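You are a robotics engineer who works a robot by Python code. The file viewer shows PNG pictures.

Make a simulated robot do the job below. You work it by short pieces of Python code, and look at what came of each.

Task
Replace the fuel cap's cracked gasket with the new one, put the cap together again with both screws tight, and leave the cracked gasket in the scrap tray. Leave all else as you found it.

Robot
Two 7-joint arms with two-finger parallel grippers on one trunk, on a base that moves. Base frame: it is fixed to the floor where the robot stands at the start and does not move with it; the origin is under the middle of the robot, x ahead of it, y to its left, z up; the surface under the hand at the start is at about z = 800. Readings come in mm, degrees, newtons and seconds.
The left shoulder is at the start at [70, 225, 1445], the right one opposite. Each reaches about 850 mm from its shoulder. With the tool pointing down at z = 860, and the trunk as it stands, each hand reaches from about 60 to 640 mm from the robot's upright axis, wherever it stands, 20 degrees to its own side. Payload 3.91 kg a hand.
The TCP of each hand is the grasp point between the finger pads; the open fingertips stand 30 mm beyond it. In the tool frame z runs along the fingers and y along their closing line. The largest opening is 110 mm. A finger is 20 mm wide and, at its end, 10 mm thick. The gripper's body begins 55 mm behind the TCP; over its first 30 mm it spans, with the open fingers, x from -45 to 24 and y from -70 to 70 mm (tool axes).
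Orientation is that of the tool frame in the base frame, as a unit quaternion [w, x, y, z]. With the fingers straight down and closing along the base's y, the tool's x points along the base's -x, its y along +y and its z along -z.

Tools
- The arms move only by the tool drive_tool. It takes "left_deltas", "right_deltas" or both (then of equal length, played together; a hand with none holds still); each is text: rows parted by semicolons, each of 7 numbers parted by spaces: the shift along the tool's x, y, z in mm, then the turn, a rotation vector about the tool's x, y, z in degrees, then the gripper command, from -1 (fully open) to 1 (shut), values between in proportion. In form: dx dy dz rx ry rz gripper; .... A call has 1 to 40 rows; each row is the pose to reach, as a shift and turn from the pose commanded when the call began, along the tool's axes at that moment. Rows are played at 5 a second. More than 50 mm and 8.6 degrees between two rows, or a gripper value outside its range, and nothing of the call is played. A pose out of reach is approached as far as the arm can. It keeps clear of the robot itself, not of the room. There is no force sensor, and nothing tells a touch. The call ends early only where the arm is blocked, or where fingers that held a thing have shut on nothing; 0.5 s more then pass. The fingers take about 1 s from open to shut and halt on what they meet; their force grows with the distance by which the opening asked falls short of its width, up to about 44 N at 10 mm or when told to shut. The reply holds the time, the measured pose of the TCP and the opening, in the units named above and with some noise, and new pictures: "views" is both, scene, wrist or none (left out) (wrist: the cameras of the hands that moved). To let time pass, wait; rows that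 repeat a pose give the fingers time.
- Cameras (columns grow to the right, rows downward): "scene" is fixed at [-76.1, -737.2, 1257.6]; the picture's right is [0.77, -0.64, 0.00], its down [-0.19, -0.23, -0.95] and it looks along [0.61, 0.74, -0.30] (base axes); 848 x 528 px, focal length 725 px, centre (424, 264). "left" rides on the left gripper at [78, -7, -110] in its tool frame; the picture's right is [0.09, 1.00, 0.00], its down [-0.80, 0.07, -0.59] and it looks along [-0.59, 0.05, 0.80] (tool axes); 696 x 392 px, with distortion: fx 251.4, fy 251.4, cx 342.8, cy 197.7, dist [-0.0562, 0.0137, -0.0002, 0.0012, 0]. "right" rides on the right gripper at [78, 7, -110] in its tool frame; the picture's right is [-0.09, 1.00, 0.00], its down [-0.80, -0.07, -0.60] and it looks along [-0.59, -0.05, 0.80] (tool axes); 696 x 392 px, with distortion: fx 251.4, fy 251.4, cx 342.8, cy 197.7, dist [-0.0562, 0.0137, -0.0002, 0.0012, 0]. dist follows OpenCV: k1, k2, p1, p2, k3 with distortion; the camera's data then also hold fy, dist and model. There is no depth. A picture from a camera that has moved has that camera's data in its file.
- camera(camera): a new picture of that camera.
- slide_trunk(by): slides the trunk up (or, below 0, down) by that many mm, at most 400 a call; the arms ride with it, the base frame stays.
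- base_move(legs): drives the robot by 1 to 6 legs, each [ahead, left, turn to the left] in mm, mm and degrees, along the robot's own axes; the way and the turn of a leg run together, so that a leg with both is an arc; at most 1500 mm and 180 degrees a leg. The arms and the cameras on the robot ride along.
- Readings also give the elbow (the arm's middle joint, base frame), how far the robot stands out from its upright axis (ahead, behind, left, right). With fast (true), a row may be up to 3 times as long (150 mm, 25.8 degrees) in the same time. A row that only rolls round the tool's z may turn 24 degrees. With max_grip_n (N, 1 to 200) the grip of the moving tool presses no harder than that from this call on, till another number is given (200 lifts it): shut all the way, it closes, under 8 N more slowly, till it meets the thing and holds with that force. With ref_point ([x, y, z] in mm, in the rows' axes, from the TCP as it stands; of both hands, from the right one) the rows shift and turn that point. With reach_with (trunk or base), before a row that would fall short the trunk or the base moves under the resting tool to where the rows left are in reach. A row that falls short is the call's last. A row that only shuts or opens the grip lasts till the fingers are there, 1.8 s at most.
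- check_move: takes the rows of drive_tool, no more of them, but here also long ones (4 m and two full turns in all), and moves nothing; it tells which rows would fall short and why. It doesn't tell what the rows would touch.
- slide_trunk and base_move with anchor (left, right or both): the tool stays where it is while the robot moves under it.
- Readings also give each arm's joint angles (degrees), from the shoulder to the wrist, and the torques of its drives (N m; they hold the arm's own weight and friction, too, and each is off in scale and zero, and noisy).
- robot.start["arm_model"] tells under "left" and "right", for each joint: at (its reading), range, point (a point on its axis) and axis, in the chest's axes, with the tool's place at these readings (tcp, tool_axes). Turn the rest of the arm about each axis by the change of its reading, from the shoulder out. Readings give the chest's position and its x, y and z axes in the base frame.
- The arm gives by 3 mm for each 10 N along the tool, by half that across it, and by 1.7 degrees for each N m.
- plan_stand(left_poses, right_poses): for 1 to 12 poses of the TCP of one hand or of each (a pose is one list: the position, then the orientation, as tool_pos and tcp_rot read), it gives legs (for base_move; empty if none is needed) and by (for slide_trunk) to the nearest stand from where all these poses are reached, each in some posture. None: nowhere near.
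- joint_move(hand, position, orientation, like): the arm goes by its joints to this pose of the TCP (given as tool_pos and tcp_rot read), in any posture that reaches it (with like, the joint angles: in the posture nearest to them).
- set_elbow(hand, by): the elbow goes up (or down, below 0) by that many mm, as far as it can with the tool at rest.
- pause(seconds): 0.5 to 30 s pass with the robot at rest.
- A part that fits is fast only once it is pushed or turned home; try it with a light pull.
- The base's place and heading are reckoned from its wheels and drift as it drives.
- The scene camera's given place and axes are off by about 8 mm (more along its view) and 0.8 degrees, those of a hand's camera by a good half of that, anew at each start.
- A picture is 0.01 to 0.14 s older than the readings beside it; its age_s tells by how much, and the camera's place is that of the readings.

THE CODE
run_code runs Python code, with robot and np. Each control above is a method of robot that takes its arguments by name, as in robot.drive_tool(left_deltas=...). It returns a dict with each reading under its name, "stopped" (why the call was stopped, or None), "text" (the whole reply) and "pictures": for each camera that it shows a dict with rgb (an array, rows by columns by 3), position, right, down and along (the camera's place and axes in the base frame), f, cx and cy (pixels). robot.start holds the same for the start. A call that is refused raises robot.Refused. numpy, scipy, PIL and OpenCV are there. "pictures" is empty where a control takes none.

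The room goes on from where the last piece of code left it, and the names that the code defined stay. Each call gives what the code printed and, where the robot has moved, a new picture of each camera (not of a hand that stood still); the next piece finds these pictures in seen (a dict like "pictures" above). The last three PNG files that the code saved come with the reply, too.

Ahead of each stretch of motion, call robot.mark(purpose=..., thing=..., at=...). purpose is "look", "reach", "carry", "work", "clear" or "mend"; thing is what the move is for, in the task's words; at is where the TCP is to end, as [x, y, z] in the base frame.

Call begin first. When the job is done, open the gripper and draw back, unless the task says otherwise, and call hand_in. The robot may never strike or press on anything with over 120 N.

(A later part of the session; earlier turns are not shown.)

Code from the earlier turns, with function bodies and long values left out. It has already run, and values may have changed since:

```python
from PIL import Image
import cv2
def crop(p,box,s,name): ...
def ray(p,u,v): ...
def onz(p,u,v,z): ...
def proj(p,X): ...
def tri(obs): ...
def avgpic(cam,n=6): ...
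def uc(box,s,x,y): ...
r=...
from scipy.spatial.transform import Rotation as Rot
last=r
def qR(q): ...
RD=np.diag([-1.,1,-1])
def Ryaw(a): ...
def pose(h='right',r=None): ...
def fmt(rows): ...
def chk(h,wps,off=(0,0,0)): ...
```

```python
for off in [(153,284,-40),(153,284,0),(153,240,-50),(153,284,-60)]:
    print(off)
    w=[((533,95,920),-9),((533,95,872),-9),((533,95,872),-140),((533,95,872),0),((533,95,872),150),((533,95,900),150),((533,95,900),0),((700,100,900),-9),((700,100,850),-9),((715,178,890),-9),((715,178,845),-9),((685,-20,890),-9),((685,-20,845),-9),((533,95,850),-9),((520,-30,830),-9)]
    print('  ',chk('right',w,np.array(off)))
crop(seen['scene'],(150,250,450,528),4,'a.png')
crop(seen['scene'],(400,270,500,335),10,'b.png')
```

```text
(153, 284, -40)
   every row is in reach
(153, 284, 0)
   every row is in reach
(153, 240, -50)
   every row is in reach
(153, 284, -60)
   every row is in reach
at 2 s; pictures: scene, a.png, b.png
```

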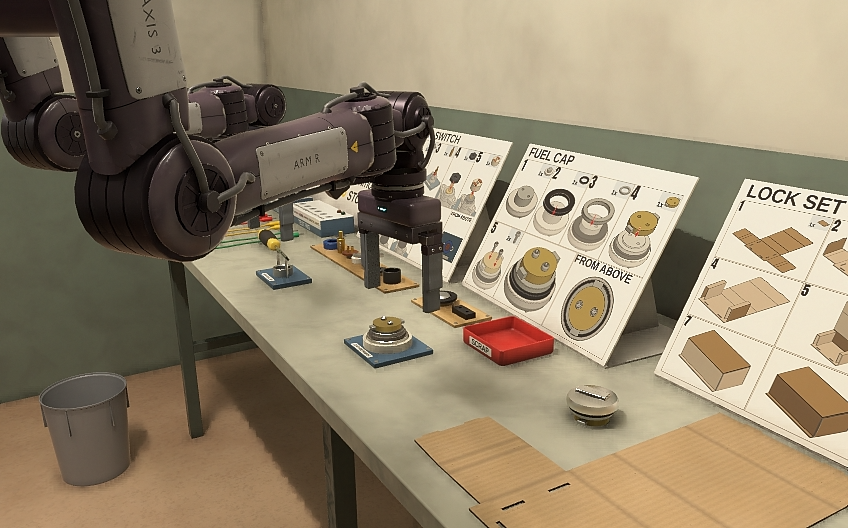

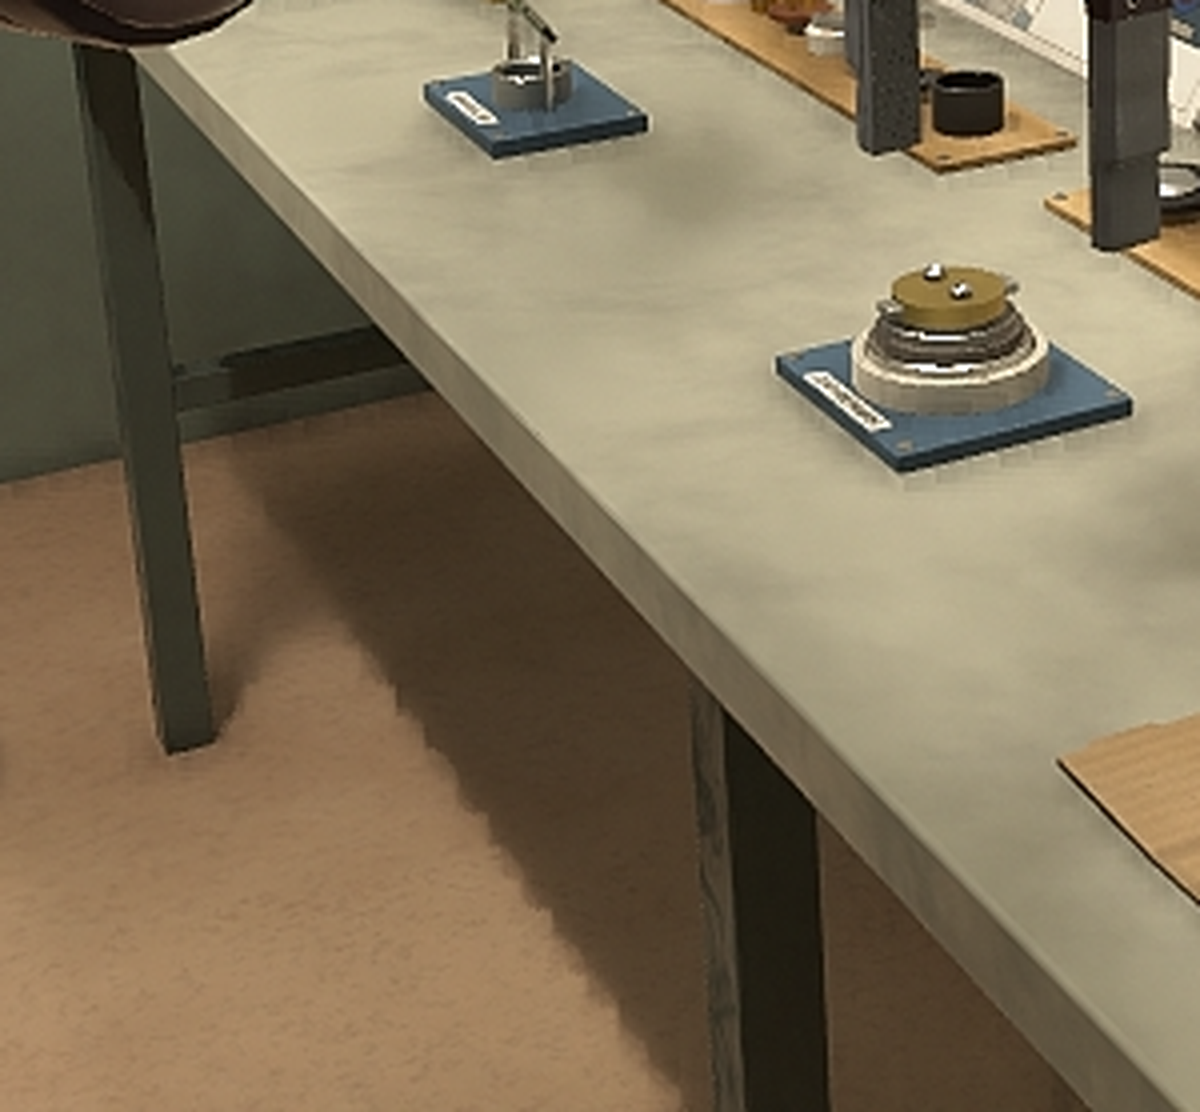

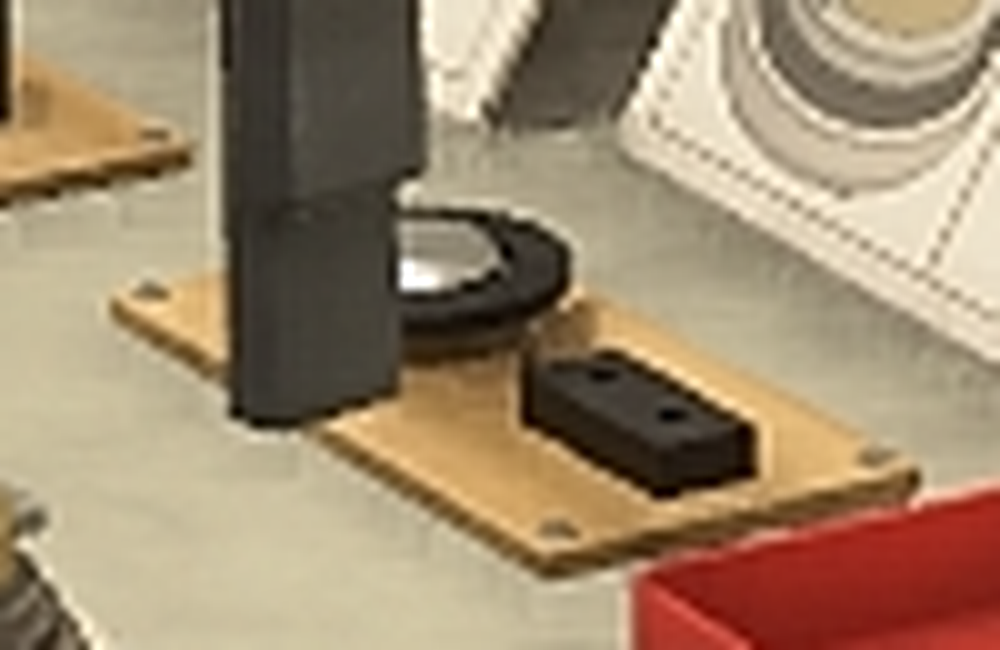

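```python
S1=seen['scene']; 
robot.mark(purpose="reach",thing="fuel cap's screws",at=[593,220,977])
r=last=robot.base_move(legs=[[150,280,0]]); print(r['text'])
R1=avgpic('right',4); L1=avgpic('left',2)
crop(R1,(0,0,696,392),2,'a.png')
```

```text
time: 4.8
left_tool_pos: [635.9, 656.2, 968.4]
left_tcp_rot: [0.0, -0.001, 1.0, -0.001]
left_width: 110.3
left_joint angles: [9.2, 2.6, 19.2, 84.9, -6.8, -94.5, -12.5]
left_joint torques: [10.64, 1.31, -0.62, 9.16, -0.07, 0.03, 0.0]
left_elbow: [288.8, 541.1, 1154.5]
right_tool_pos: [591.3, 226.6, 976.2]
right_tcp_rot: [-0.001, -0.002, 1.0, -0.001]
right_width: 110.1
right_joint angles: [2.4, -0.9, -22.6, 94.1, 0.3, -96.6, 22.3]
right_joint torques: [9.42, -3.05, -1.13, 9.49, -0.04, -0.14, -0.1]
right_elbow: [254.7, 85.5, 1147.8]
trunk travel left (down, up): [-940.0, 0.0]
robot x, y, heading: [155.3, 293.7, 0.2]
stands out: [528.0, 265.0, 427.0, 283.0]
chest position: [158.9, 300.2, 1444.3]
chest axes: [[1.0, 0.0032, -0.0035], [-0.0032, 1.0, -0.0014], [0.0035, 0.0014, 1.0]]
at 5 s; pictures: scene, right, left, a.png
```

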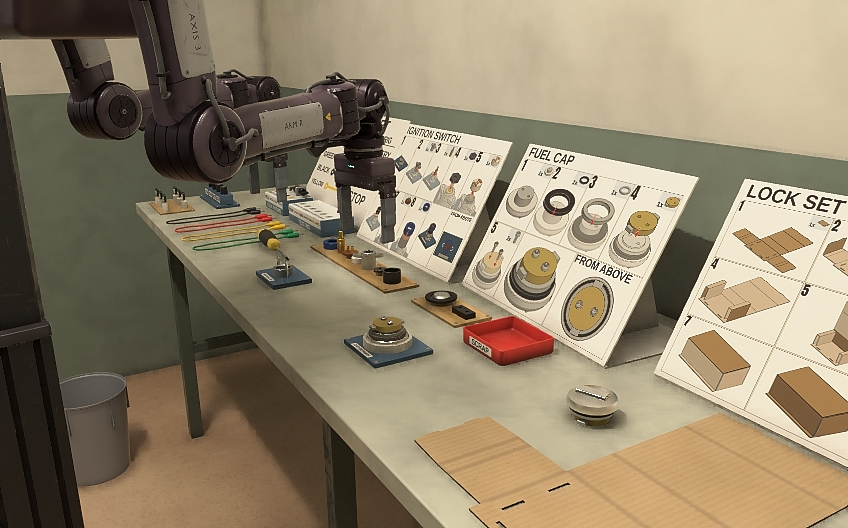

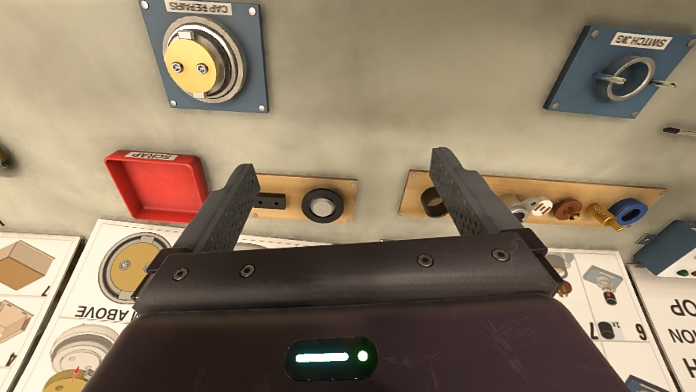

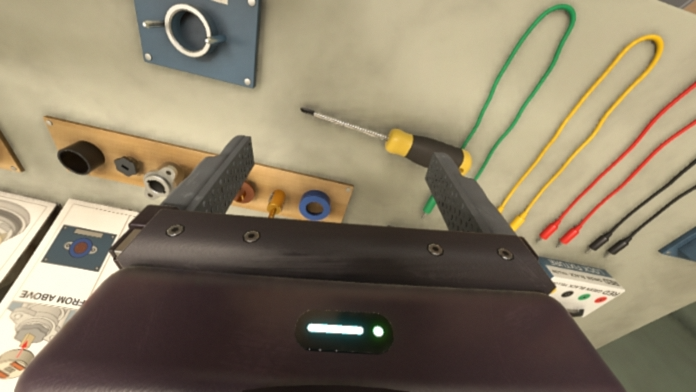

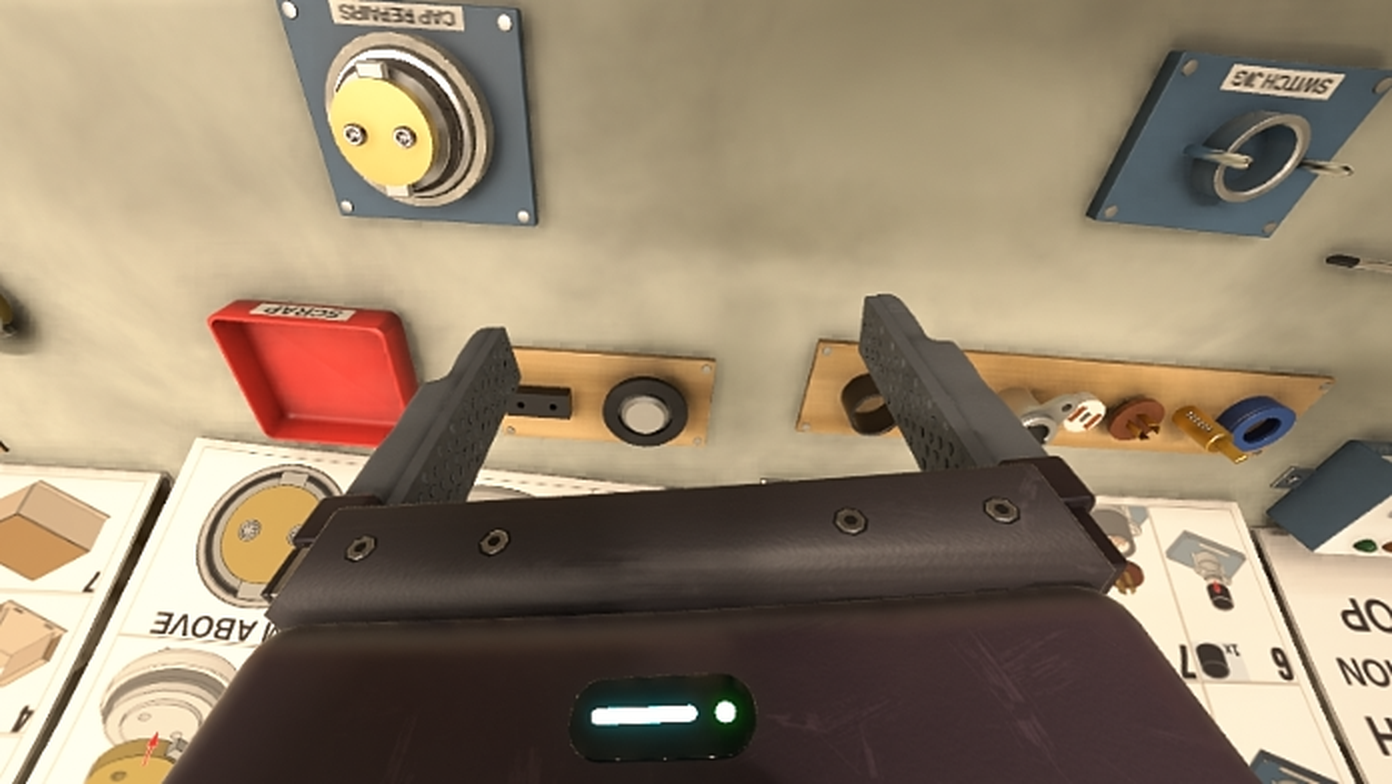

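```python
crop(R1,(135,0,280,120),8,'a.png')
crop(R1,(225,140,385,240),8,'b.png')
crop(R1,(395,135,495,215),10,'c.png')
p0,Rr=pose()
print(Rr.T@(R1['position']-p0),Rr.T@R1['right'],Rr.T@R1['down'],Rr.T@R1['along'])
for i in range(4):
    p=robot.camera(camera='right')['pictures']['right']; print(p['position'],p['along'].tolist(),p['right'].tolist())
print(proj(R1,[p0+Rr@np.array([x,y,30]) for x in (10,-10) for y in (-55,55)]))
```

```text
[  77.89    7.79 -109.76] [-0.09  1.   -0.  ] [-0.8  -0.07 -0.59] [-0.59 -0.05  0.8 ]
[ 513.6  234.3 1086.1] [0.5909, -0.0515, -0.8051] [0.0853, 0.9963, -0.0011]
[ 513.6  234.3 1086.1] [0.5909, -0.0515, -0.8051] [0.0853, 0.9963, -0.0011]
[ 513.6  234.3 1086.1] [0.5909, -0.0515, -0.8051] [0.0853, 0.9963, -0.0011]
[ 513.6  234.3 1086.1] [0.5909, -0.0515, -0.8051] [0.0853, 0.9963, -0.0011]
[[252.36 159.02]
 [430.76 144.26]
 [261.18 185.51]
 [427.27 172.76]]
at 5 s; pictures: a.png, b.png, c.png
```

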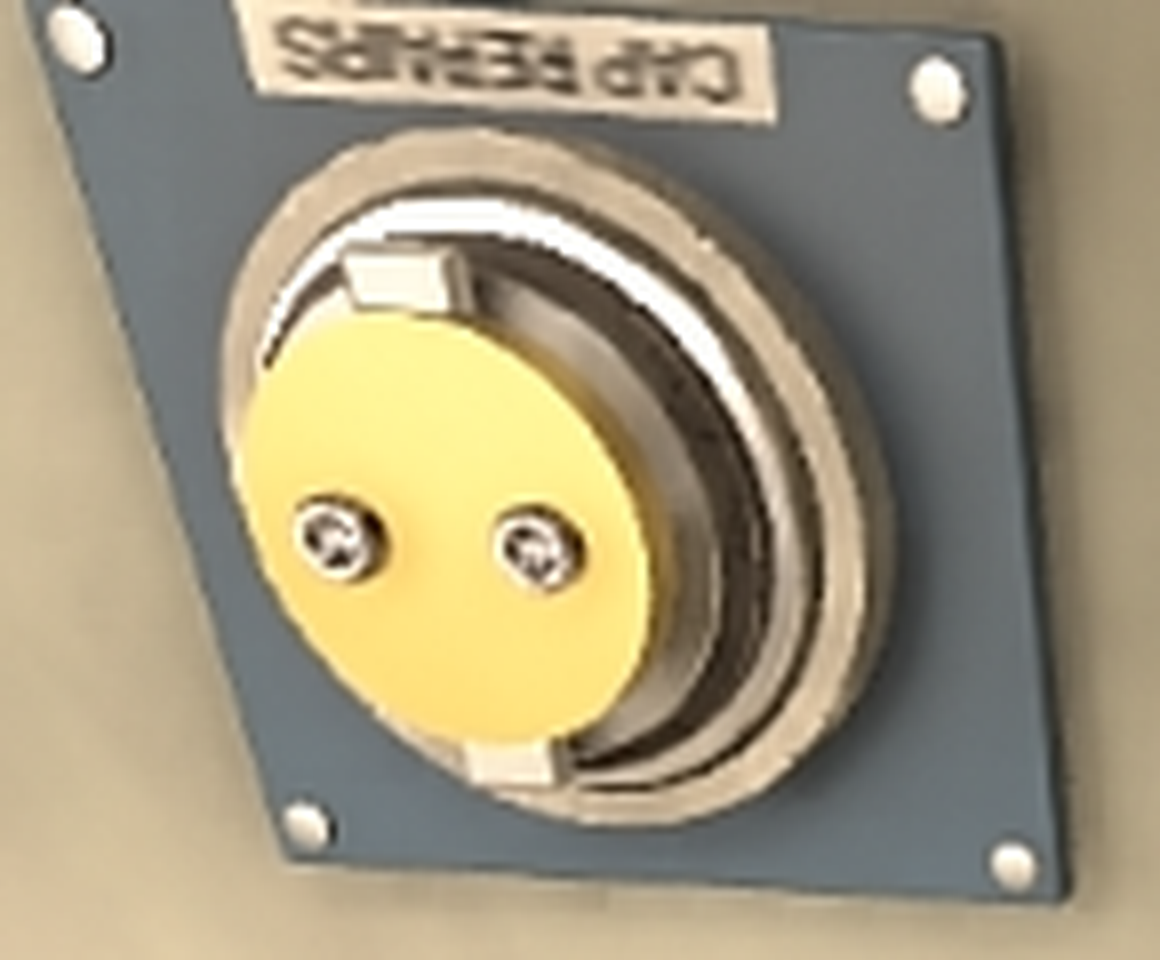

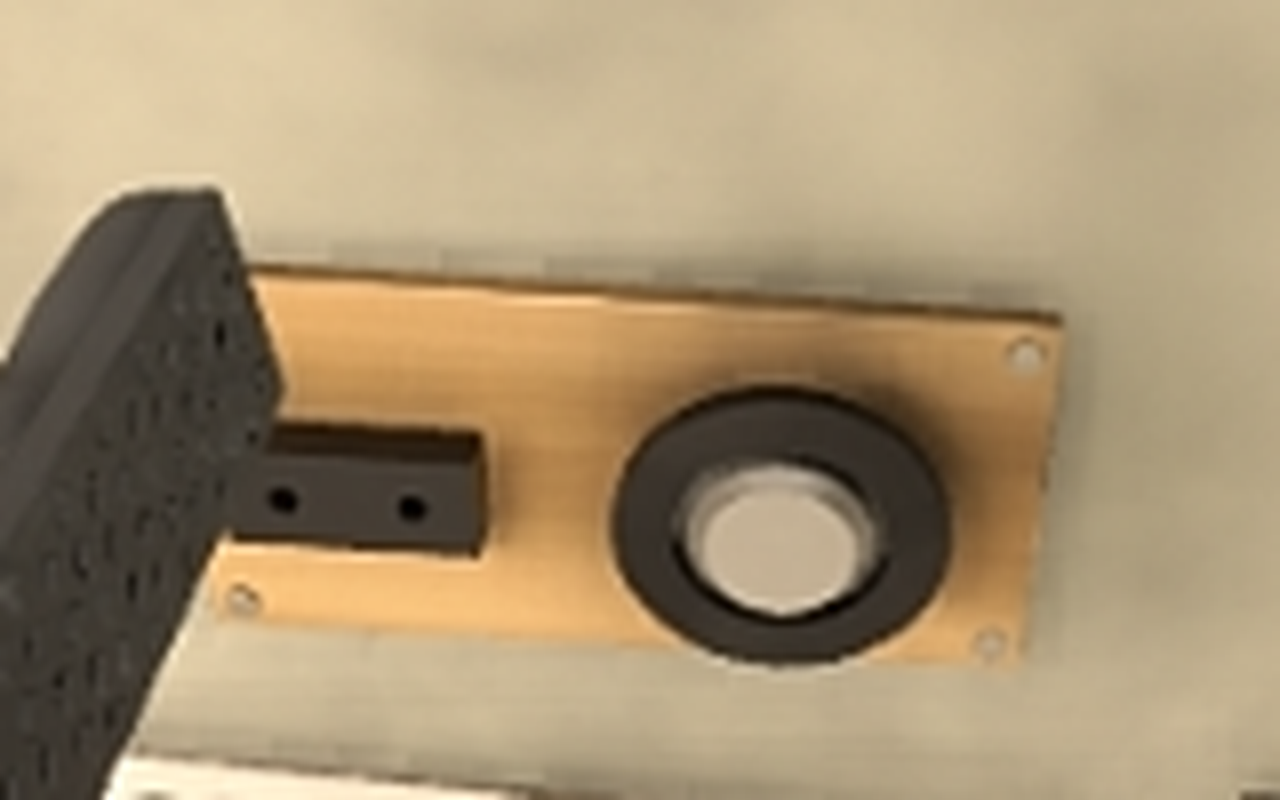

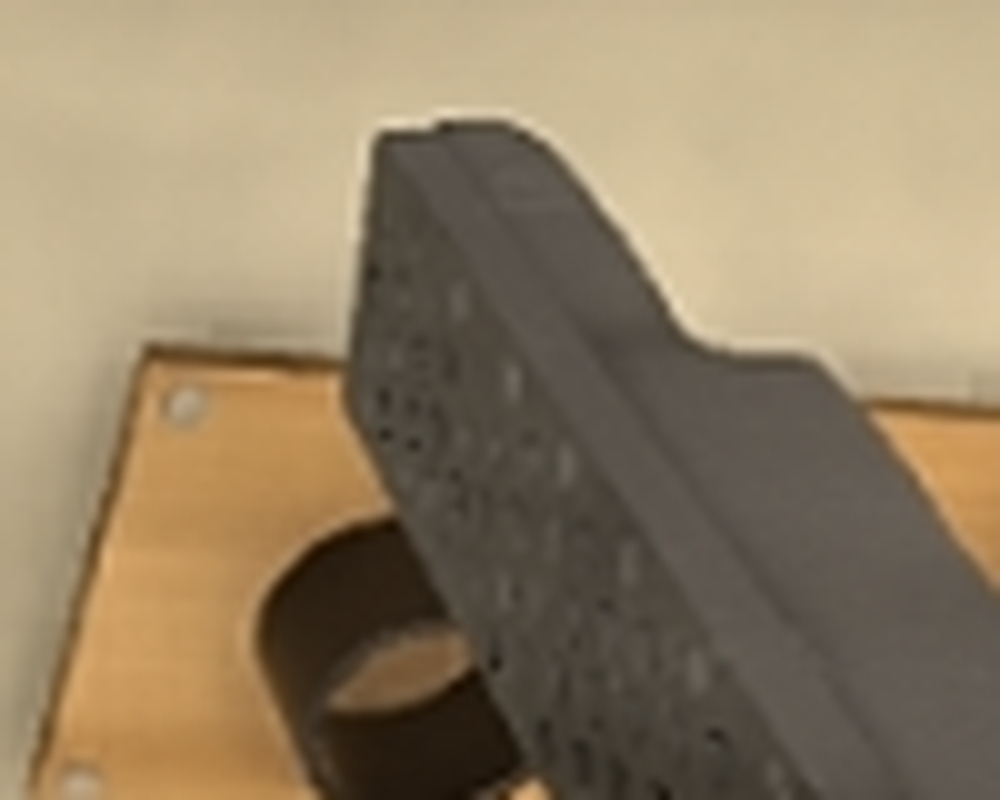

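```python
# nominal mount from the start data
ps,Rs=pose('right',robot.start); pr=robot.start['pictures']['right']
def Rcam(p):
    M=np.stack([p['right'],p['down'],p['along']],1); U,_,V=np.linalg.svd(M); return U@V
Mn=Rs.T@Rcam(pr); tn=Rs.T@(pr['position']-ps); print(tn,Mn.round(4).tolist())
def tcp_from(p):
    R=Rcam(p)@Mn.T; return p['position']-R@tn,R
def yawtilt(R):
    M=R@RD.T; a=np.degrees(np.arctan2(M[1,0]-M[0,1],M[0,0]+M[1,1])); return a,np.degrees(R[:2,2])
pc,Rc=tcp_from(R1)
cmd={'p':pc.copy(),'a':yawtilt(Rc)[0],'w':110.}
print(cmd,yawtilt(Rc))
LOG=[]
def play(states,views='none',**kw):
    global last
    for i in range(0,len(states),40):
        ch=states[i:i+40]; R0_=Ryaw(cmd['a'])
        rows=[list(R0_.T@(np.array(p)-cmd['p']))+[0,0,-(a-cmd['a']),float(np.clip(1-w/55,-1,1))] for p,a,w in ch]
        last=robot.drive_tool(right_deltas=fmt(rows),views=views,**kw)
        cmd.update(p=np.array(ch[-1][0],float),a=ch[-1][1],w=ch[-1][2])
        odd={k:v for k,v in last.items() if k not in robot.start}
        if last['stopped'] or odd:
            print('!!',last['stopped'],odd); print(last['text']); return False
    return True
def path(wps,v=35,va=8.2):
    # wps: (pos,yaw,width[,speed]) ; None keeps the value
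    st=[]; p,a,w=cmd['p'],cmd['a'],cmd['w']
    for wp in wps:
        p1=p if wp[0] is None else np.array(wp[0],float); a1=a if wp[1] is None else wp[1]; w1=w if wp[2] is None else wp[2]
        vv=wp[3] if len(wp)>3 else v
        n=int(max(1,np.ceil(np.linalg.norm(p1-p)/vv),np.ceil(abs(a1-a)/va)))
        for i in range(1,n+1): st.append((p+(p1-p)*i/n,a+(a1-a)*i/n,w+(w1-w)*i/n))
        p,a,w=p1,a1,w1
    return st
def snap(n=3):
    p=avgpic('right',n); p['tp'],p['tR']=tcp_from(p); p['last']={k:v for k,v in last.items() if k!='pictures'}; p['cmd']=dict(cmd); LOG.append(p)
    a,t=yawtilt(p['tR'])
    print('#%d'%(len(LOG)-1),'cmd',cmd['p'],round(cmd['a'],1),round(cmd['w'],1),'| read',last['right_tool_pos'],'cam-tcp',p['tp'],'yaw %.2f'%a,'tilt',t,'w',last['right_width'])
    print('   q',last['right_joint angles'],'tau',last['right_joint torques'],'chest',last['chest position'])
    return p
R1['tp'],R1['tR']=tcp_from(R1); R1['last']=last; LOG.append(R1)
for u,v in [(176.5,67),(201.5,68)]: print(onz(R1,u,v,846))
robot.mark(purpose="reach",thing="first screw of the fuel cap",at=[535,106,872])
play(path([((560,160,945),-40,60)],v=20)); snap()
```

```text
[  78.72    7.1  -109.54] [[-0.087, -0.8008, -0.5925], [0.9962, -0.0694, -0.0524], [0.0009, -0.5948, 0.8038]]
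{'p': array([592.1 , 227.33, 976.39]), 'a': np.float64(0.09407199648732086), 'w': 110.0} (np.float64(0.09407199648732086), array([-0.12, -0.  ]))
[534.87  84.89 846.  ]
[538.14 107.03 846.  ]
!! None {"right joints allow a turn about the tool's z of": [180.0, -290.0]}
time: 6.8
left_tool_pos: [635.0, 656.2, 968.4]
left_tcp_rot: [0.0, -0.001, 1.0, -0.001]
left_width: 110.3
left_joint angles: [9.3, 2.6, 19.1, 84.8, -6.8, -94.4, -12.5]
left_joint torques: [10.93, 1.22, -0.45, 8.91, 0.02, 0.13, -0.04]
left_elbow: [288.8, 541.1, 1154.5]
right_tool_pos: [559.6, 158.9, 946.9]
right_tcp_rot: [-0.002, 0.341, 0.94, -0.002]
right_width: 60.4
right_joint angles: [-6.3, 2.9, -18.4, 99.1, 16.7, -92.4, 42.0]
right_joint torques: [7.35, -1.3, -1.19, 9.32, 0.03, -0.14, -0.11]
right_elbow: [214.4, 64.5, 1145.1]
right joints allow a turn about the tool's z of: [180.0, -290.0]
trunk travel left (down, up): [-940.0, 0.0]
robot x, y, heading: [155.2, 293.6, 0.2]
stands out: [528.0, 265.0, 426.0, 291.0]
chest position: [158.4, 298.5, 1445.2]
chest axes: [[1.0, 0.003, -0.0029], [-0.003, 1.0, -0.0006], [0.0029, 0.0006, 1.0]]
#1 cmd [560. 160. 945.] -40.0 60.0 | read [559.6, 158.9, 946.9] cam-tcp [559.57 158.94 947.49] yaw -39.93 tilt [-0.17 -0.1 ] w 60.4
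   q [-6.3, 2.9, -18.4, 99.1, 16.7, -92.4, 42.0] tau [7.35, -1.3, -1.19, 9.32, 0.03, -0.14, -0.11] chest [158.4, 298.5, 1445.2]
at 7 s; pictures: scene, right
```

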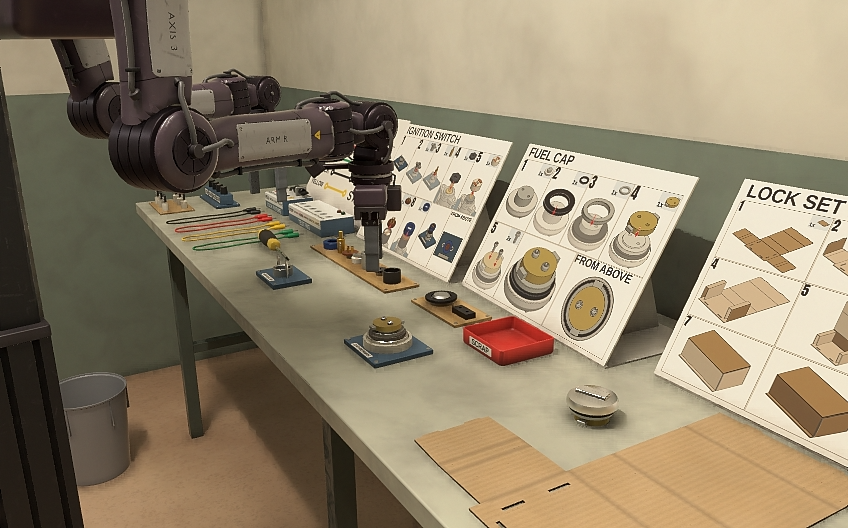

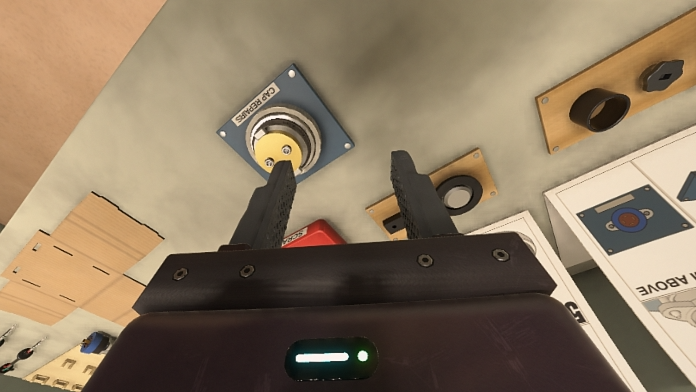

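```python
tn=np.array([78.3,6.85,-109.8])
for p in LOG: p['tp'],p['tR']=tcp_from(p)
def play(states,views='none',**kw):
    global last
    for i in range(0,len(states),40):
        ch=states[i:i+40]; R0_=Ryaw(cmd['a'])
        rows=[list(R0_.T@(np.array(p)-cmd['p']))+[0,0,-(a-cmd['a']),float(np.clip(1-w/55,-1,1))] for p,a,w in ch]
        last=robot.drive_tool(right_deltas=fmt(rows),views=views,**kw)
        cmd.update(p=np.array(ch[-1][0],float),a=ch[-1][1],w=ch[-1][2])
        odd={k:v for k,v in last.items() if k not in robot.start}
        if odd: print(odd)
        if last['stopped'] or [k for k in odd if 'allow a turn' not in k and 'grip' not in k]:
            print('!!',last['stopped']); return False
    return True
play(path([((543,122,920),-72,30)],v=15)); snap()
play(path([((537.5,107.5,900),-99,18)],v=10)); snap()
crop(LOG[2],(200,60,480,250),4,'a.png')
crop(LOG[3],(220,70,470,250),5,'b.png')
```

```text
{"right joints allow a turn about the tool's z of": [120.0, -330.0]}
#2 cmd [543. 122. 920.] -72.0 30.0 | read [542.1, 119.6, 921.1] cam-tcp [542.15 118.25 921.6 ] yaw -72.34 tilt [-0.2  -0.19] w 29.7
   q [-10.0, 1.5, -13.8, 98.0, 29.7, -87.7, 56.5] tau [7.49, -0.36, -1.48, 9.13, 0.03, -0.14, -0.03] chest [158.2, 298.3, 1445.2]
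{"right joints allow a turn about the tool's z of": [50.0, -360.0]}
#3 cmd [537.5 107.5 900. ] -99.0 18.0 | read [535.5, 106.1, 901.9] cam-tcp [535.04 105.46 902.01] yaw -98.74 tilt [ 0.16 -0.05] w 17.9
   q [-10.2, -2.6, -10.4, 94.6, 40.5, -83.1, 68.4] tau [7.34, -1.82, -1.27, 8.61, -0.08, -0.2, -0.06] chest [158.2, 298.5, 1445.2]
at 10 s; pictures: scene, right, a.png, b.png
```

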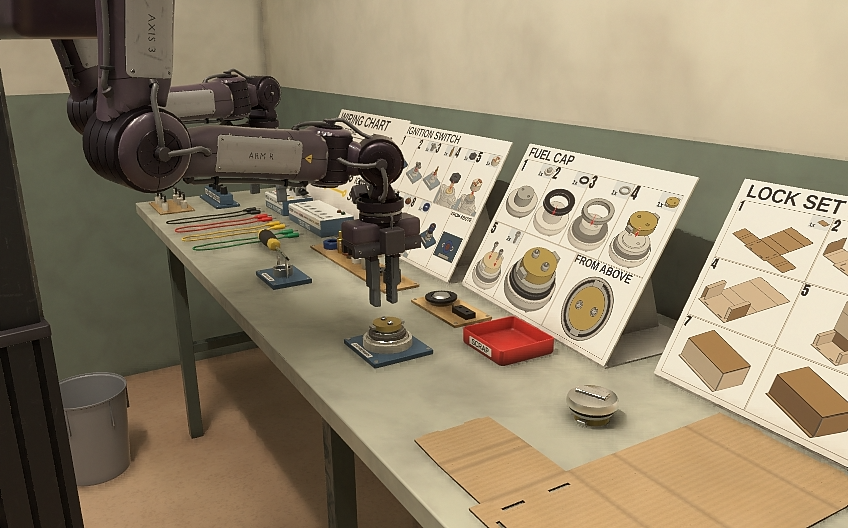

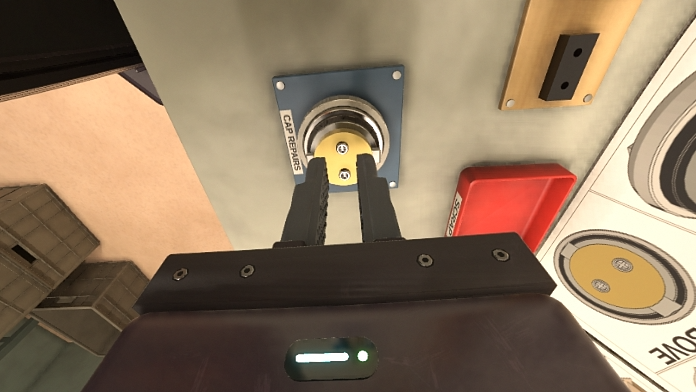

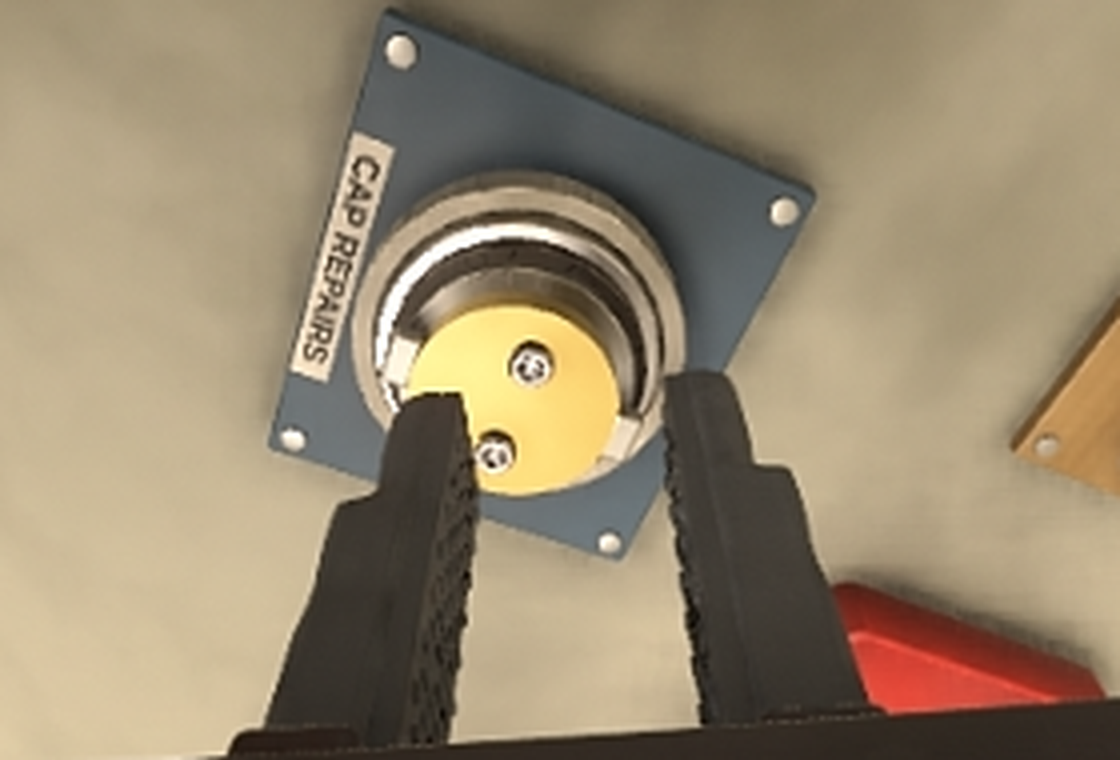

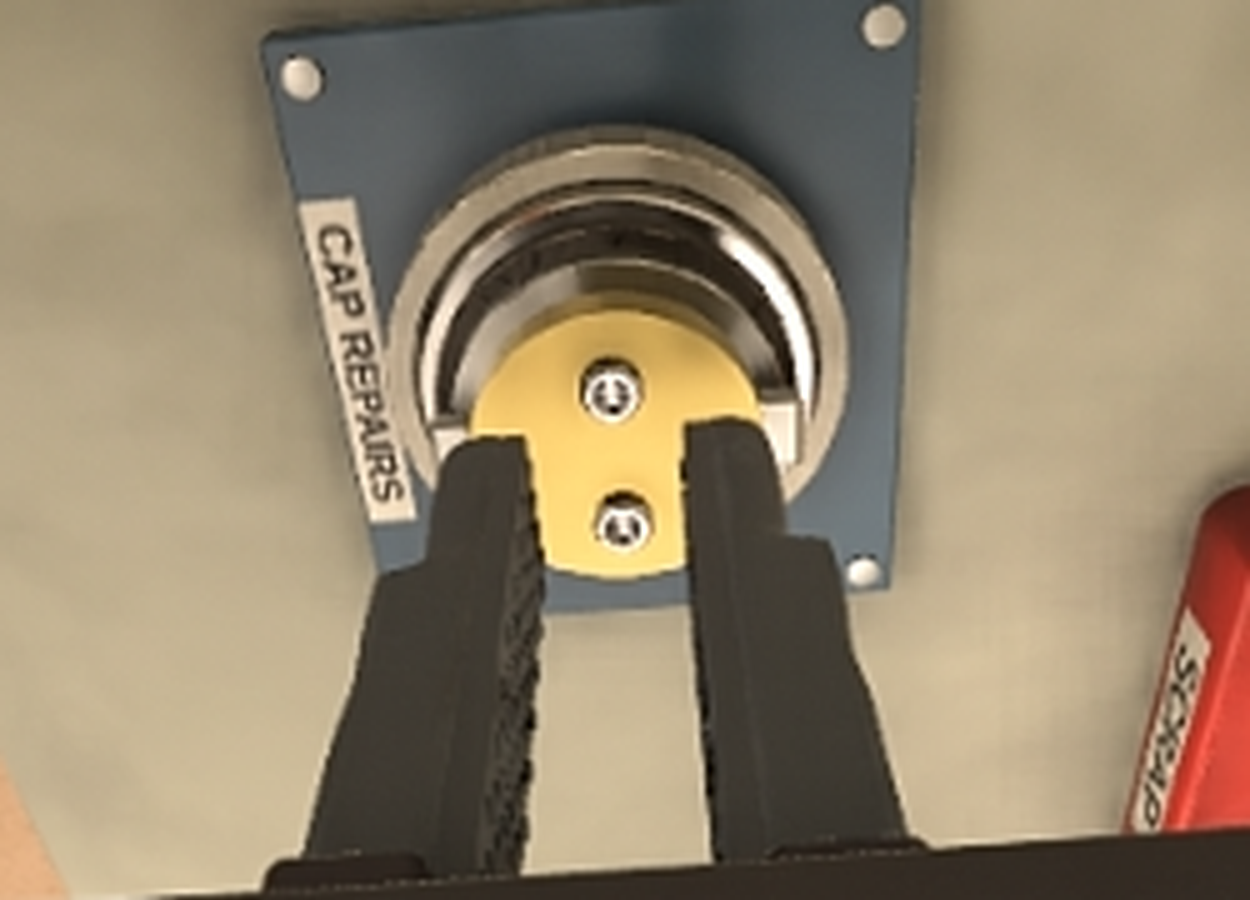

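```python
from PIL import ImageDraw
from scipy import ndimage as ndi
from scipy.optimize import least_squares
def montage(items,name,h=12,s=8,cols=6,gam=1.0):
    W=2*h*s; rows=(len(items)+cols-1)//cols
    M=Image.new('RGB',(cols*W,rows*W))
    for i,(p,u,v,lab) in enumerate(items):
        A=np.array([[1/s,0,u-h+0.5/s],[0,1/s,v-h+0.5/s]])
        im=cv2.warpAffine(p['rgb'],A,(W,W),flags=cv2.INTER_CUBIC|cv2.WARP_INVERSE_MAP)
        im=Image.fromarray((255*(im/255.)**gam).astype(np.uint8)); d=ImageDraw.Draw(im)
        c=W/2-.5
        d.line([c-5,c,c+5,c],fill=(255,0,0)); d.line([c,c-5,c,c+5],fill=(255,0,0)); d.text((3,3),lab,fill=(0,255,0)); d.rectangle([0,0,W-1,W-1],outline=(0,0,0))
        M.paste(im,((i%cols)*W,(i//cols)*W))
    M.save(name)
def blob(p,u,v,kind,rad=8):
    im=p['rgb'].astype(float); H,W=im.shape[:2]
    if not(3<u<W-4 and 2<v<H-4): return None
    if kind=='blue': f=(im[...,0]-im[...,2])/(im.sum(-1)/3+10); m=f>-0.02
    elif kind=='wood': f=(im[...,0]-im[...,2])/(im.sum(-1)/3+10); m=f<0.52
    elif kind=='hole':
        g=im.mean(-1); loc=g[int(v)-3:int(v)+4,int(u)-3:int(u)+4]; m=g<(loc.min()+np.percentile(loc,80))/2
    x0,x1,y0,y1=max(0,int(u)-2*rad),min(W,int(u)+2*rad),max(0,int(v)-2*rad),min(H,int(v)+2*rad)
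    lab,n=ndi.label(ndi.binary_fill_holes(m[y0:y1,x0:x1]) if kind=='hole' else m[y0:y1,x0:x1]); best=None
    for k in range(1,n+1):
        mk=ndi.binary_fill_holes(lab==k); yy,xx=np.nonzero(mk)
        if not 5<len(xx)<260: continue
        c=np.array([xx.mean()+x0,yy.mean()+y0]); d=np.hypot(c[0]-u,c[1]-v)
        if d<rad and (best is None or d<best[0]): best=(d,c)
    return None if best is None else best[1]
PT={'FR':onz(R1,144.3,4.4,806),'FL':onz(R1,251.9,10.8,806),'BL':onz(R1,261.2,107.6,806),'BR':onz(R1,173.2,102.6,806),
    'wFL':onz(R1,352.6,184,803),'wBL':onz(R1,348.3,219.8,803),'wBR':onz(R1,255,214.6,803),'wFR':onz(LOG[3],509.5,102.5,803),
    'h1':onz(R1,276,203,818),'h2':onz(R1,259.9,202,818),'sw1':onz(R1,413,175,803),'sw2':onz(R1,402.6,212.6,803)}
KIND={k:'blue' for k in ('FR','FL','BL','BR')}; KIND.update({k:'wood' for k in ('wFL','wBL','wBR','wFR','sw1','sw2')}); KIND.update(h1='hole',h2='hole')
print(PT)
OBS={}; items=[]
for i,p in enumerate(LOG):
    for k,X in PT.items():
        u,v=proj(p,X)[0]; c=blob(p,u,v,KIND[k])
        if c is not None: OBS[(i,k)]=c; items.append((p,*c,'%d %s'%(i,k)))
montage(items,'a.png',h=9,s=8,cols=9)
FO=[(0,10,-1,252.0,163.2),(0,-10,-1,260.2,188.5),(0,10,1,432,147.7),(0,-10,1,429,175.3)]
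items=[]
for i,p in enumerate(LOG):
    w=p['last']['right_width']
    for x in (9.5,-9.5):
        for sy in (-1,1):
            u,v=proj(p,p['tp']+p['tR']@np.array([x,sy*w/2*1.012,29.5]))[0]+[0.4,3.3]
            items.append((p,u,v,'%d %d %d %.1f %.1f'%(i,x,sy,u,v)))
montage(items,'b.png',h=10,s=14,cols=4,gam=0.7)
```

```text
{'FR': array([485.01,  53.8 , 806.  ]), 'FL': array([500.57, 151.45, 806.  ]), 'BL': array([588.13, 136.88, 806.  ]), 'BR': array([572.55,  39.66, 806.  ]), 'wFL': array([699.69, 231.27, 803.  ]), 'wBL': array([763.  , 220.88, 803.  ]), 'wBR': array([741.43,  83.59, 803.  ]), 'wFR': array([673.92,  93.81, 803.  ]), 'h1': array([711.61, 126.35, 818.  ]), 'h2': array([708.1 , 104.85, 818.  ]), 'sw1': array([692.22, 311.37, 803.  ]), 'sw2': array([755.83, 301.22, 803.  ])}
at 10 s; pictures: a.png, b.png
```

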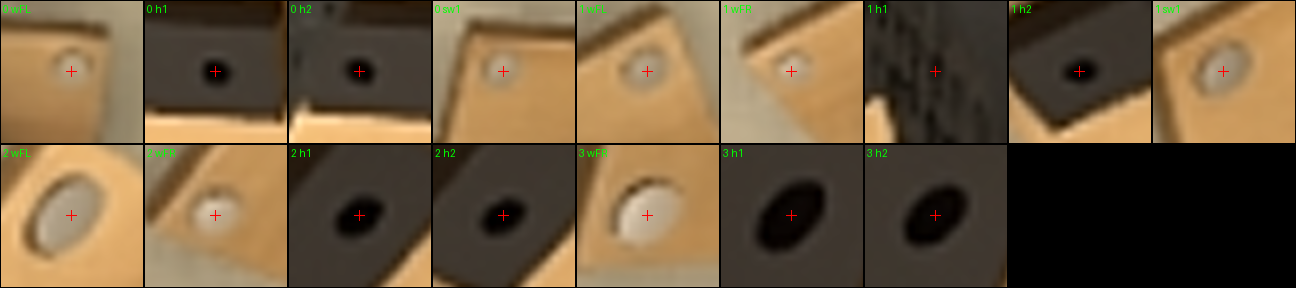

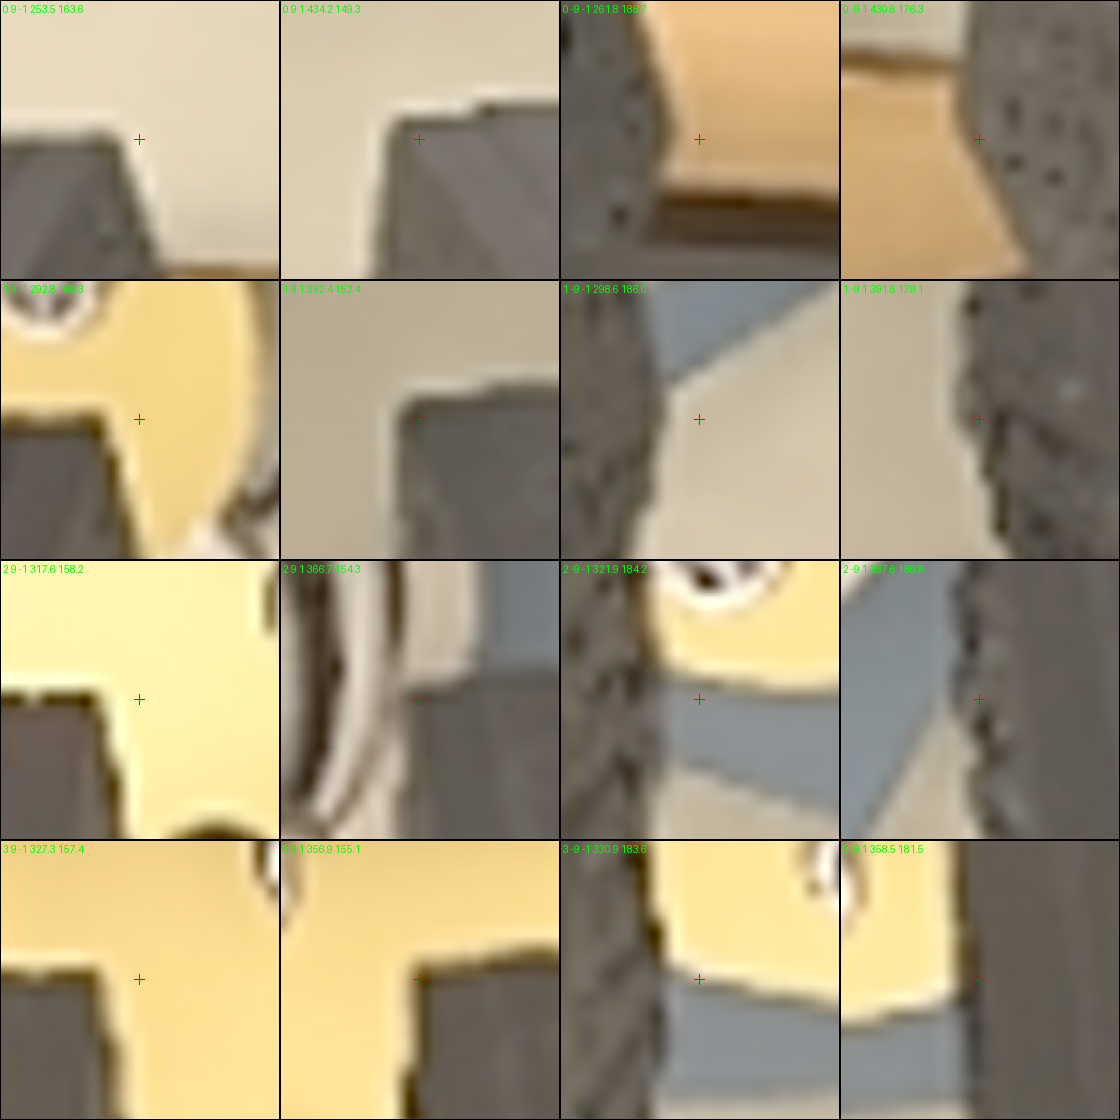

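```python
def rivet(p,u,v,rad=7):
    H,W=p['rgb'].shape[:2]
    if not(3<u<W-4 and 2<v<H-4): return None
    s=4;h=14
    A=np.array([[1/s,0,u-h],[0,1/s,v-h]])
    im=cv2.warpAffine(p['rgb'].astype(np.float32),A,(2*h*s,2*h*s),flags=cv2.INTER_CUBIC|cv2.WARP_INVERSE_MAP)
    g=im@np.array([.3,.59,.11]); bl=(im[...,2]-im[...,0])>6
    if bl.sum()<300: return None
    bg=np.median(g[bl]); m=g>bg*1.22+3
    lab,n=ndi.label(m); best=None
    for k in range(1,n+1):
        yy,xx=np.nonzero(lab==k)
        if not 10*s*s<len(xx)<200*s*s: continue
        c=np.array([xx.mean()/s+u-h,yy.mean()/s+v-h]); d=np.hypot(c[0]-u,c[1]-v)
        if d<rad and (best is None or d<best[0]): best=(d,c)
    return None if best is None else best[1]
OBS.pop((1,'h1'),None)
items=[]
for i,p in enumerate(LOG):
    for k in ('FR','FL','BL','BR'):
        c=rivet(p,*proj(p,PT[k])[0])
        if c is not None: OBS[(i,k)]=c; items.append((p,*c,'%d %s'%(i,k)))
montage(items,'a.png',h=9,s=8,cols=8)
items=[]
for i,p in enumerate(LOG):
    for X in ([538.1,107,846],[534.9,84.9,846]):
        u,v=proj(p,X)[0]; items.append((p,u,v,'%d %.1f %.1f'%(i,u,v)))
montage(items,'b.png',h=11,s=14,cols=4)
```

```text
at 10 s; pictures: a.png, b.png
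```

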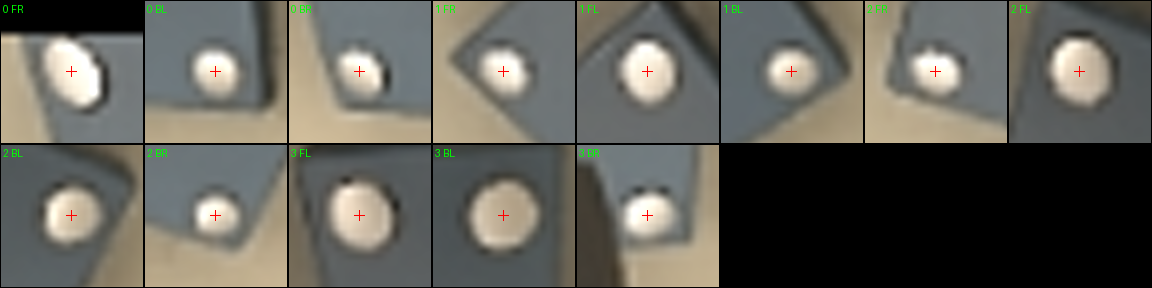

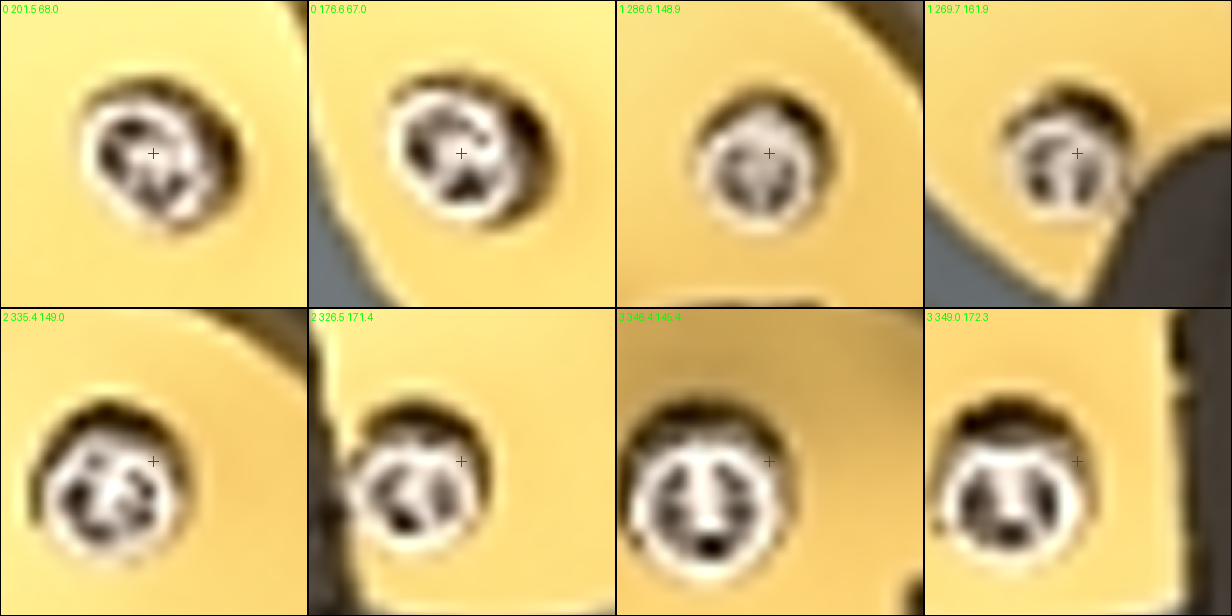

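```python
OBS[(0,'FL')]=np.array([251.8,10.8])
for i,(a,b) in enumerate([((202.1,68.2),(177.4,66.75)),((286.2,149.5),(269.1,161.9)),((332.3,150.5),(323.4,172.55)),((341.9,147.4),(344.4,173.8))]):
    OBS[(i,'s1')]=np.array(a); OBS[(i,'s2')]=np.array(b)
PT['s1']=np.array([538.1,107,846]);PT['s2']=np.array([534.9,84.9,846])
FO=[(110.1,1,-1,252.0,163.1),(110.1,1,1,432.2,147.8),(110.1,-1,-1,260.2,188.2),(110.1,-1,1,428.85,175.05),(60.4,1,-1,290.3,159.7),(60.4,1,1,390.9,151.1),(29.7,1,-1,314.7,157.5),(29.7,1,1,365.9,153.5),(17.9,1,-1,324.5,156.5),(17.9,1,1,356.4,153.85)]
HE={'x':np.zeros(6),'pad':np.array([9.7,29.7,0.85])}
INTR={k:R1[k] for k in ('f','fy','cx','cy','dist')}
def rv(x): return Rot.from_rotvec(np.radians(x)).as_matrix()
def mkcam(tp,tR,he=None):
    he=HE['x'] if he is None else he
    C=tR@rv(he[3:])@Mn
    return dict(INTR,position=tp+tR@(tn+he[:3]),right=C[:,0],down=C[:,1],along=C[:,2])
def prior(p):
    rp,rR=pose('right',p['last'])
    return (p['tp']+rp)/2, Rot.from_matrix([p['tR'],rR]).mean().as_matrix()
def BA(verbose=True):
    keys=sorted({k for _,k in OBS if sum(1 for o in OBS if o[1]==k)>=2}); views=sorted({i for i,_ in OBS})
    pri={i:prior(LOG[i]) for i in views}
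    byv={i:[k for k in keys if (i,k) in OBS] for i in views}
    x0=np.concatenate([HE['x'],HE['pad'],np.zeros(6*len(views))]+[PT[k] for k in keys])
    def unpack(x):
        V={i:(pri[i][0]+x[9+6*j:12+6*j],rv(x[12+6*j:15+6*j])@pri[i][1]) for j,i in enumerate(views)}
        o=9+6*len(views); return V,{k:x[o+3*j:o+3*j+3] for j,k in enumerate(keys)}
    def res(x,parts=False):
        V,Q=unpack(x); r=[]
        for i in views:
            c=mkcam(*V[i],x[:6]); r.append(((proj(c,[Q[k] for k in byv[i]])-[OBS[(i,k)] for k in byv[i]])/0.25).ravel())
        c=mkcam(np.zeros(3),np.eye(3),x[:6])
        rf=((proj(c,[[sx*x[6],sy*(w/2+x[8]),x[7]] for w,sx,sy,u,v in FO])-[f[3:] for f in FO])/0.3).ravel()
        rp=(x[9:9+6*len(views)].reshape(-1,6)/[.4,.4,.4,.12,.12,.12]).ravel()
        zs=np.array([Q[k][2] for k in ('FR','FL','BL','BR')])
        ro=np.concatenate([x[:3]/2.5,x[3:6]/.4,(x[6:9]-[9.7,29.7,.85])/[.4,.4,.4],(zs-zs.mean())/.05,[(Q['s1'][2]-Q['s2'][2])/.1,(Q['h1'][2]-Q['h2'][2])/.05]])
        if parts: return np.concatenate(r),rf,rp
        return np.concatenate(r+[rf,rp,ro])
    s=least_squares(res,x0,loss='soft_l1',f_scale=2); x=s.x
    sd=np.sqrt(np.diag(np.linalg.inv(s.jac.T@s.jac)))
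    HE['x']=x[:6];HE['pad']=x[6:9]; V,Q=unpack(x); PT.update(Q)
    for i in views: LOG[i]['bp'],LOG[i]['bR']=V[i]; LOG[i]['cam']=dict(mkcam(*V[i]),rgb=LOG[i]['rgb'])
    if verbose:
        print('he',x[:9],'sd',sd[:9],'rms',[round(float(np.sqrt(np.mean(a**2))),2) for a in res(x,True)])
        o=9+6*len(views)
        for j,k in enumerate(keys): print(k,Q[k],sd[o+3*j:o+3*j+3])
        for j,i in enumerate(views): print(i,V[i][0],'%.2f'%yawtilt(V[i][1])[0],yawtilt(V[i][1])[1],'d',x[9+6*j:15+6*j],'tip',V[i][0]+30*V[i][1][:,2], 'off',V[i][0]+30*V[i][1][:,2]+[0,0,30]-LOG[i].get('cmd',{'p':0})['p'])
BA()
```

```text
he [ 1.67  0.62  0.15 -0.24 -0.01  0.17  9.64 29.7   0.92] sd [0.44 0.43 0.56 0.13 0.14 0.11 0.09 0.4  0.11] rms [0.31, 0.48, 0.41]
BL [585.31 139.35 811.25] [0.5  0.63 1.76]
BR [569.44  43.91 811.25] [0.47 1.31 1.76]
FL [499.34 153.48 811.25] [0.4  0.5  1.76]
FR [483.8   57.99 811.25] [0.56 1.16 1.76]
h1 [709.95 126.86 817.72] [2.46 1.25 3.18]
h2 [706.47 105.36 817.72] [2.4  1.54 3.18]
s1 [536.45 109.36 848.22] [0.29 0.86 1.67]
s2 [532.94  87.84 848.22] [0.31 1.04 1.67]
sw1 [690.3  311.66 805.4 ] [3.29 1.62 4.76]
wFL [696.43 231.91 807.31] [2.11 0.53 2.95]
wFR [672.4   96.91 809.31] [2.61 2.   4.27]
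0 [591.82 226.79 976.21] 0.21 [-0.1  -0.08] d [ 0.33 -0.3   0.04 -0.02 -0.02  0.04] tip [591.77 226.75 946.21] off [591.77 226.75 976.21]
1 [559.   159.06 947.12] -39.87 [-0.27 -0.13] d [-0.51 -0.09  0.06 -0.01  0.03  0.03] tip [558.86 158.99 917.12] off [-1.14 -1.01  2.12]
2 [542.16 119.19 921.32] -72.27 [-0.23 -0.15] d [ 0.03  0.26 -0.03  0.    0.01 -0.01] tip [542.04 119.11 891.32] off [-0.96 -2.89  1.32]
3 [535.36 105.9  901.89] -98.85 [ 0.07 -0.07] d [ 0.09  0.12 -0.07 -0.01 -0.03 -0.01] tip [535.4  105.86 871.89] off [-2.1  -1.64  1.89]
at 10 s; pictures: none, as the robot has not moved
```

```python
S3=avgpic('scene',4)
crop(S3,(340,275,440,372),12,'a.png')
crop(S3,(405,280,500,335),12,'b.png')
crop(LOG[3],(290,88,398,196),11,'c.png')
```

```text
at 10 s; pictures: a.png, b.png, c.png
```

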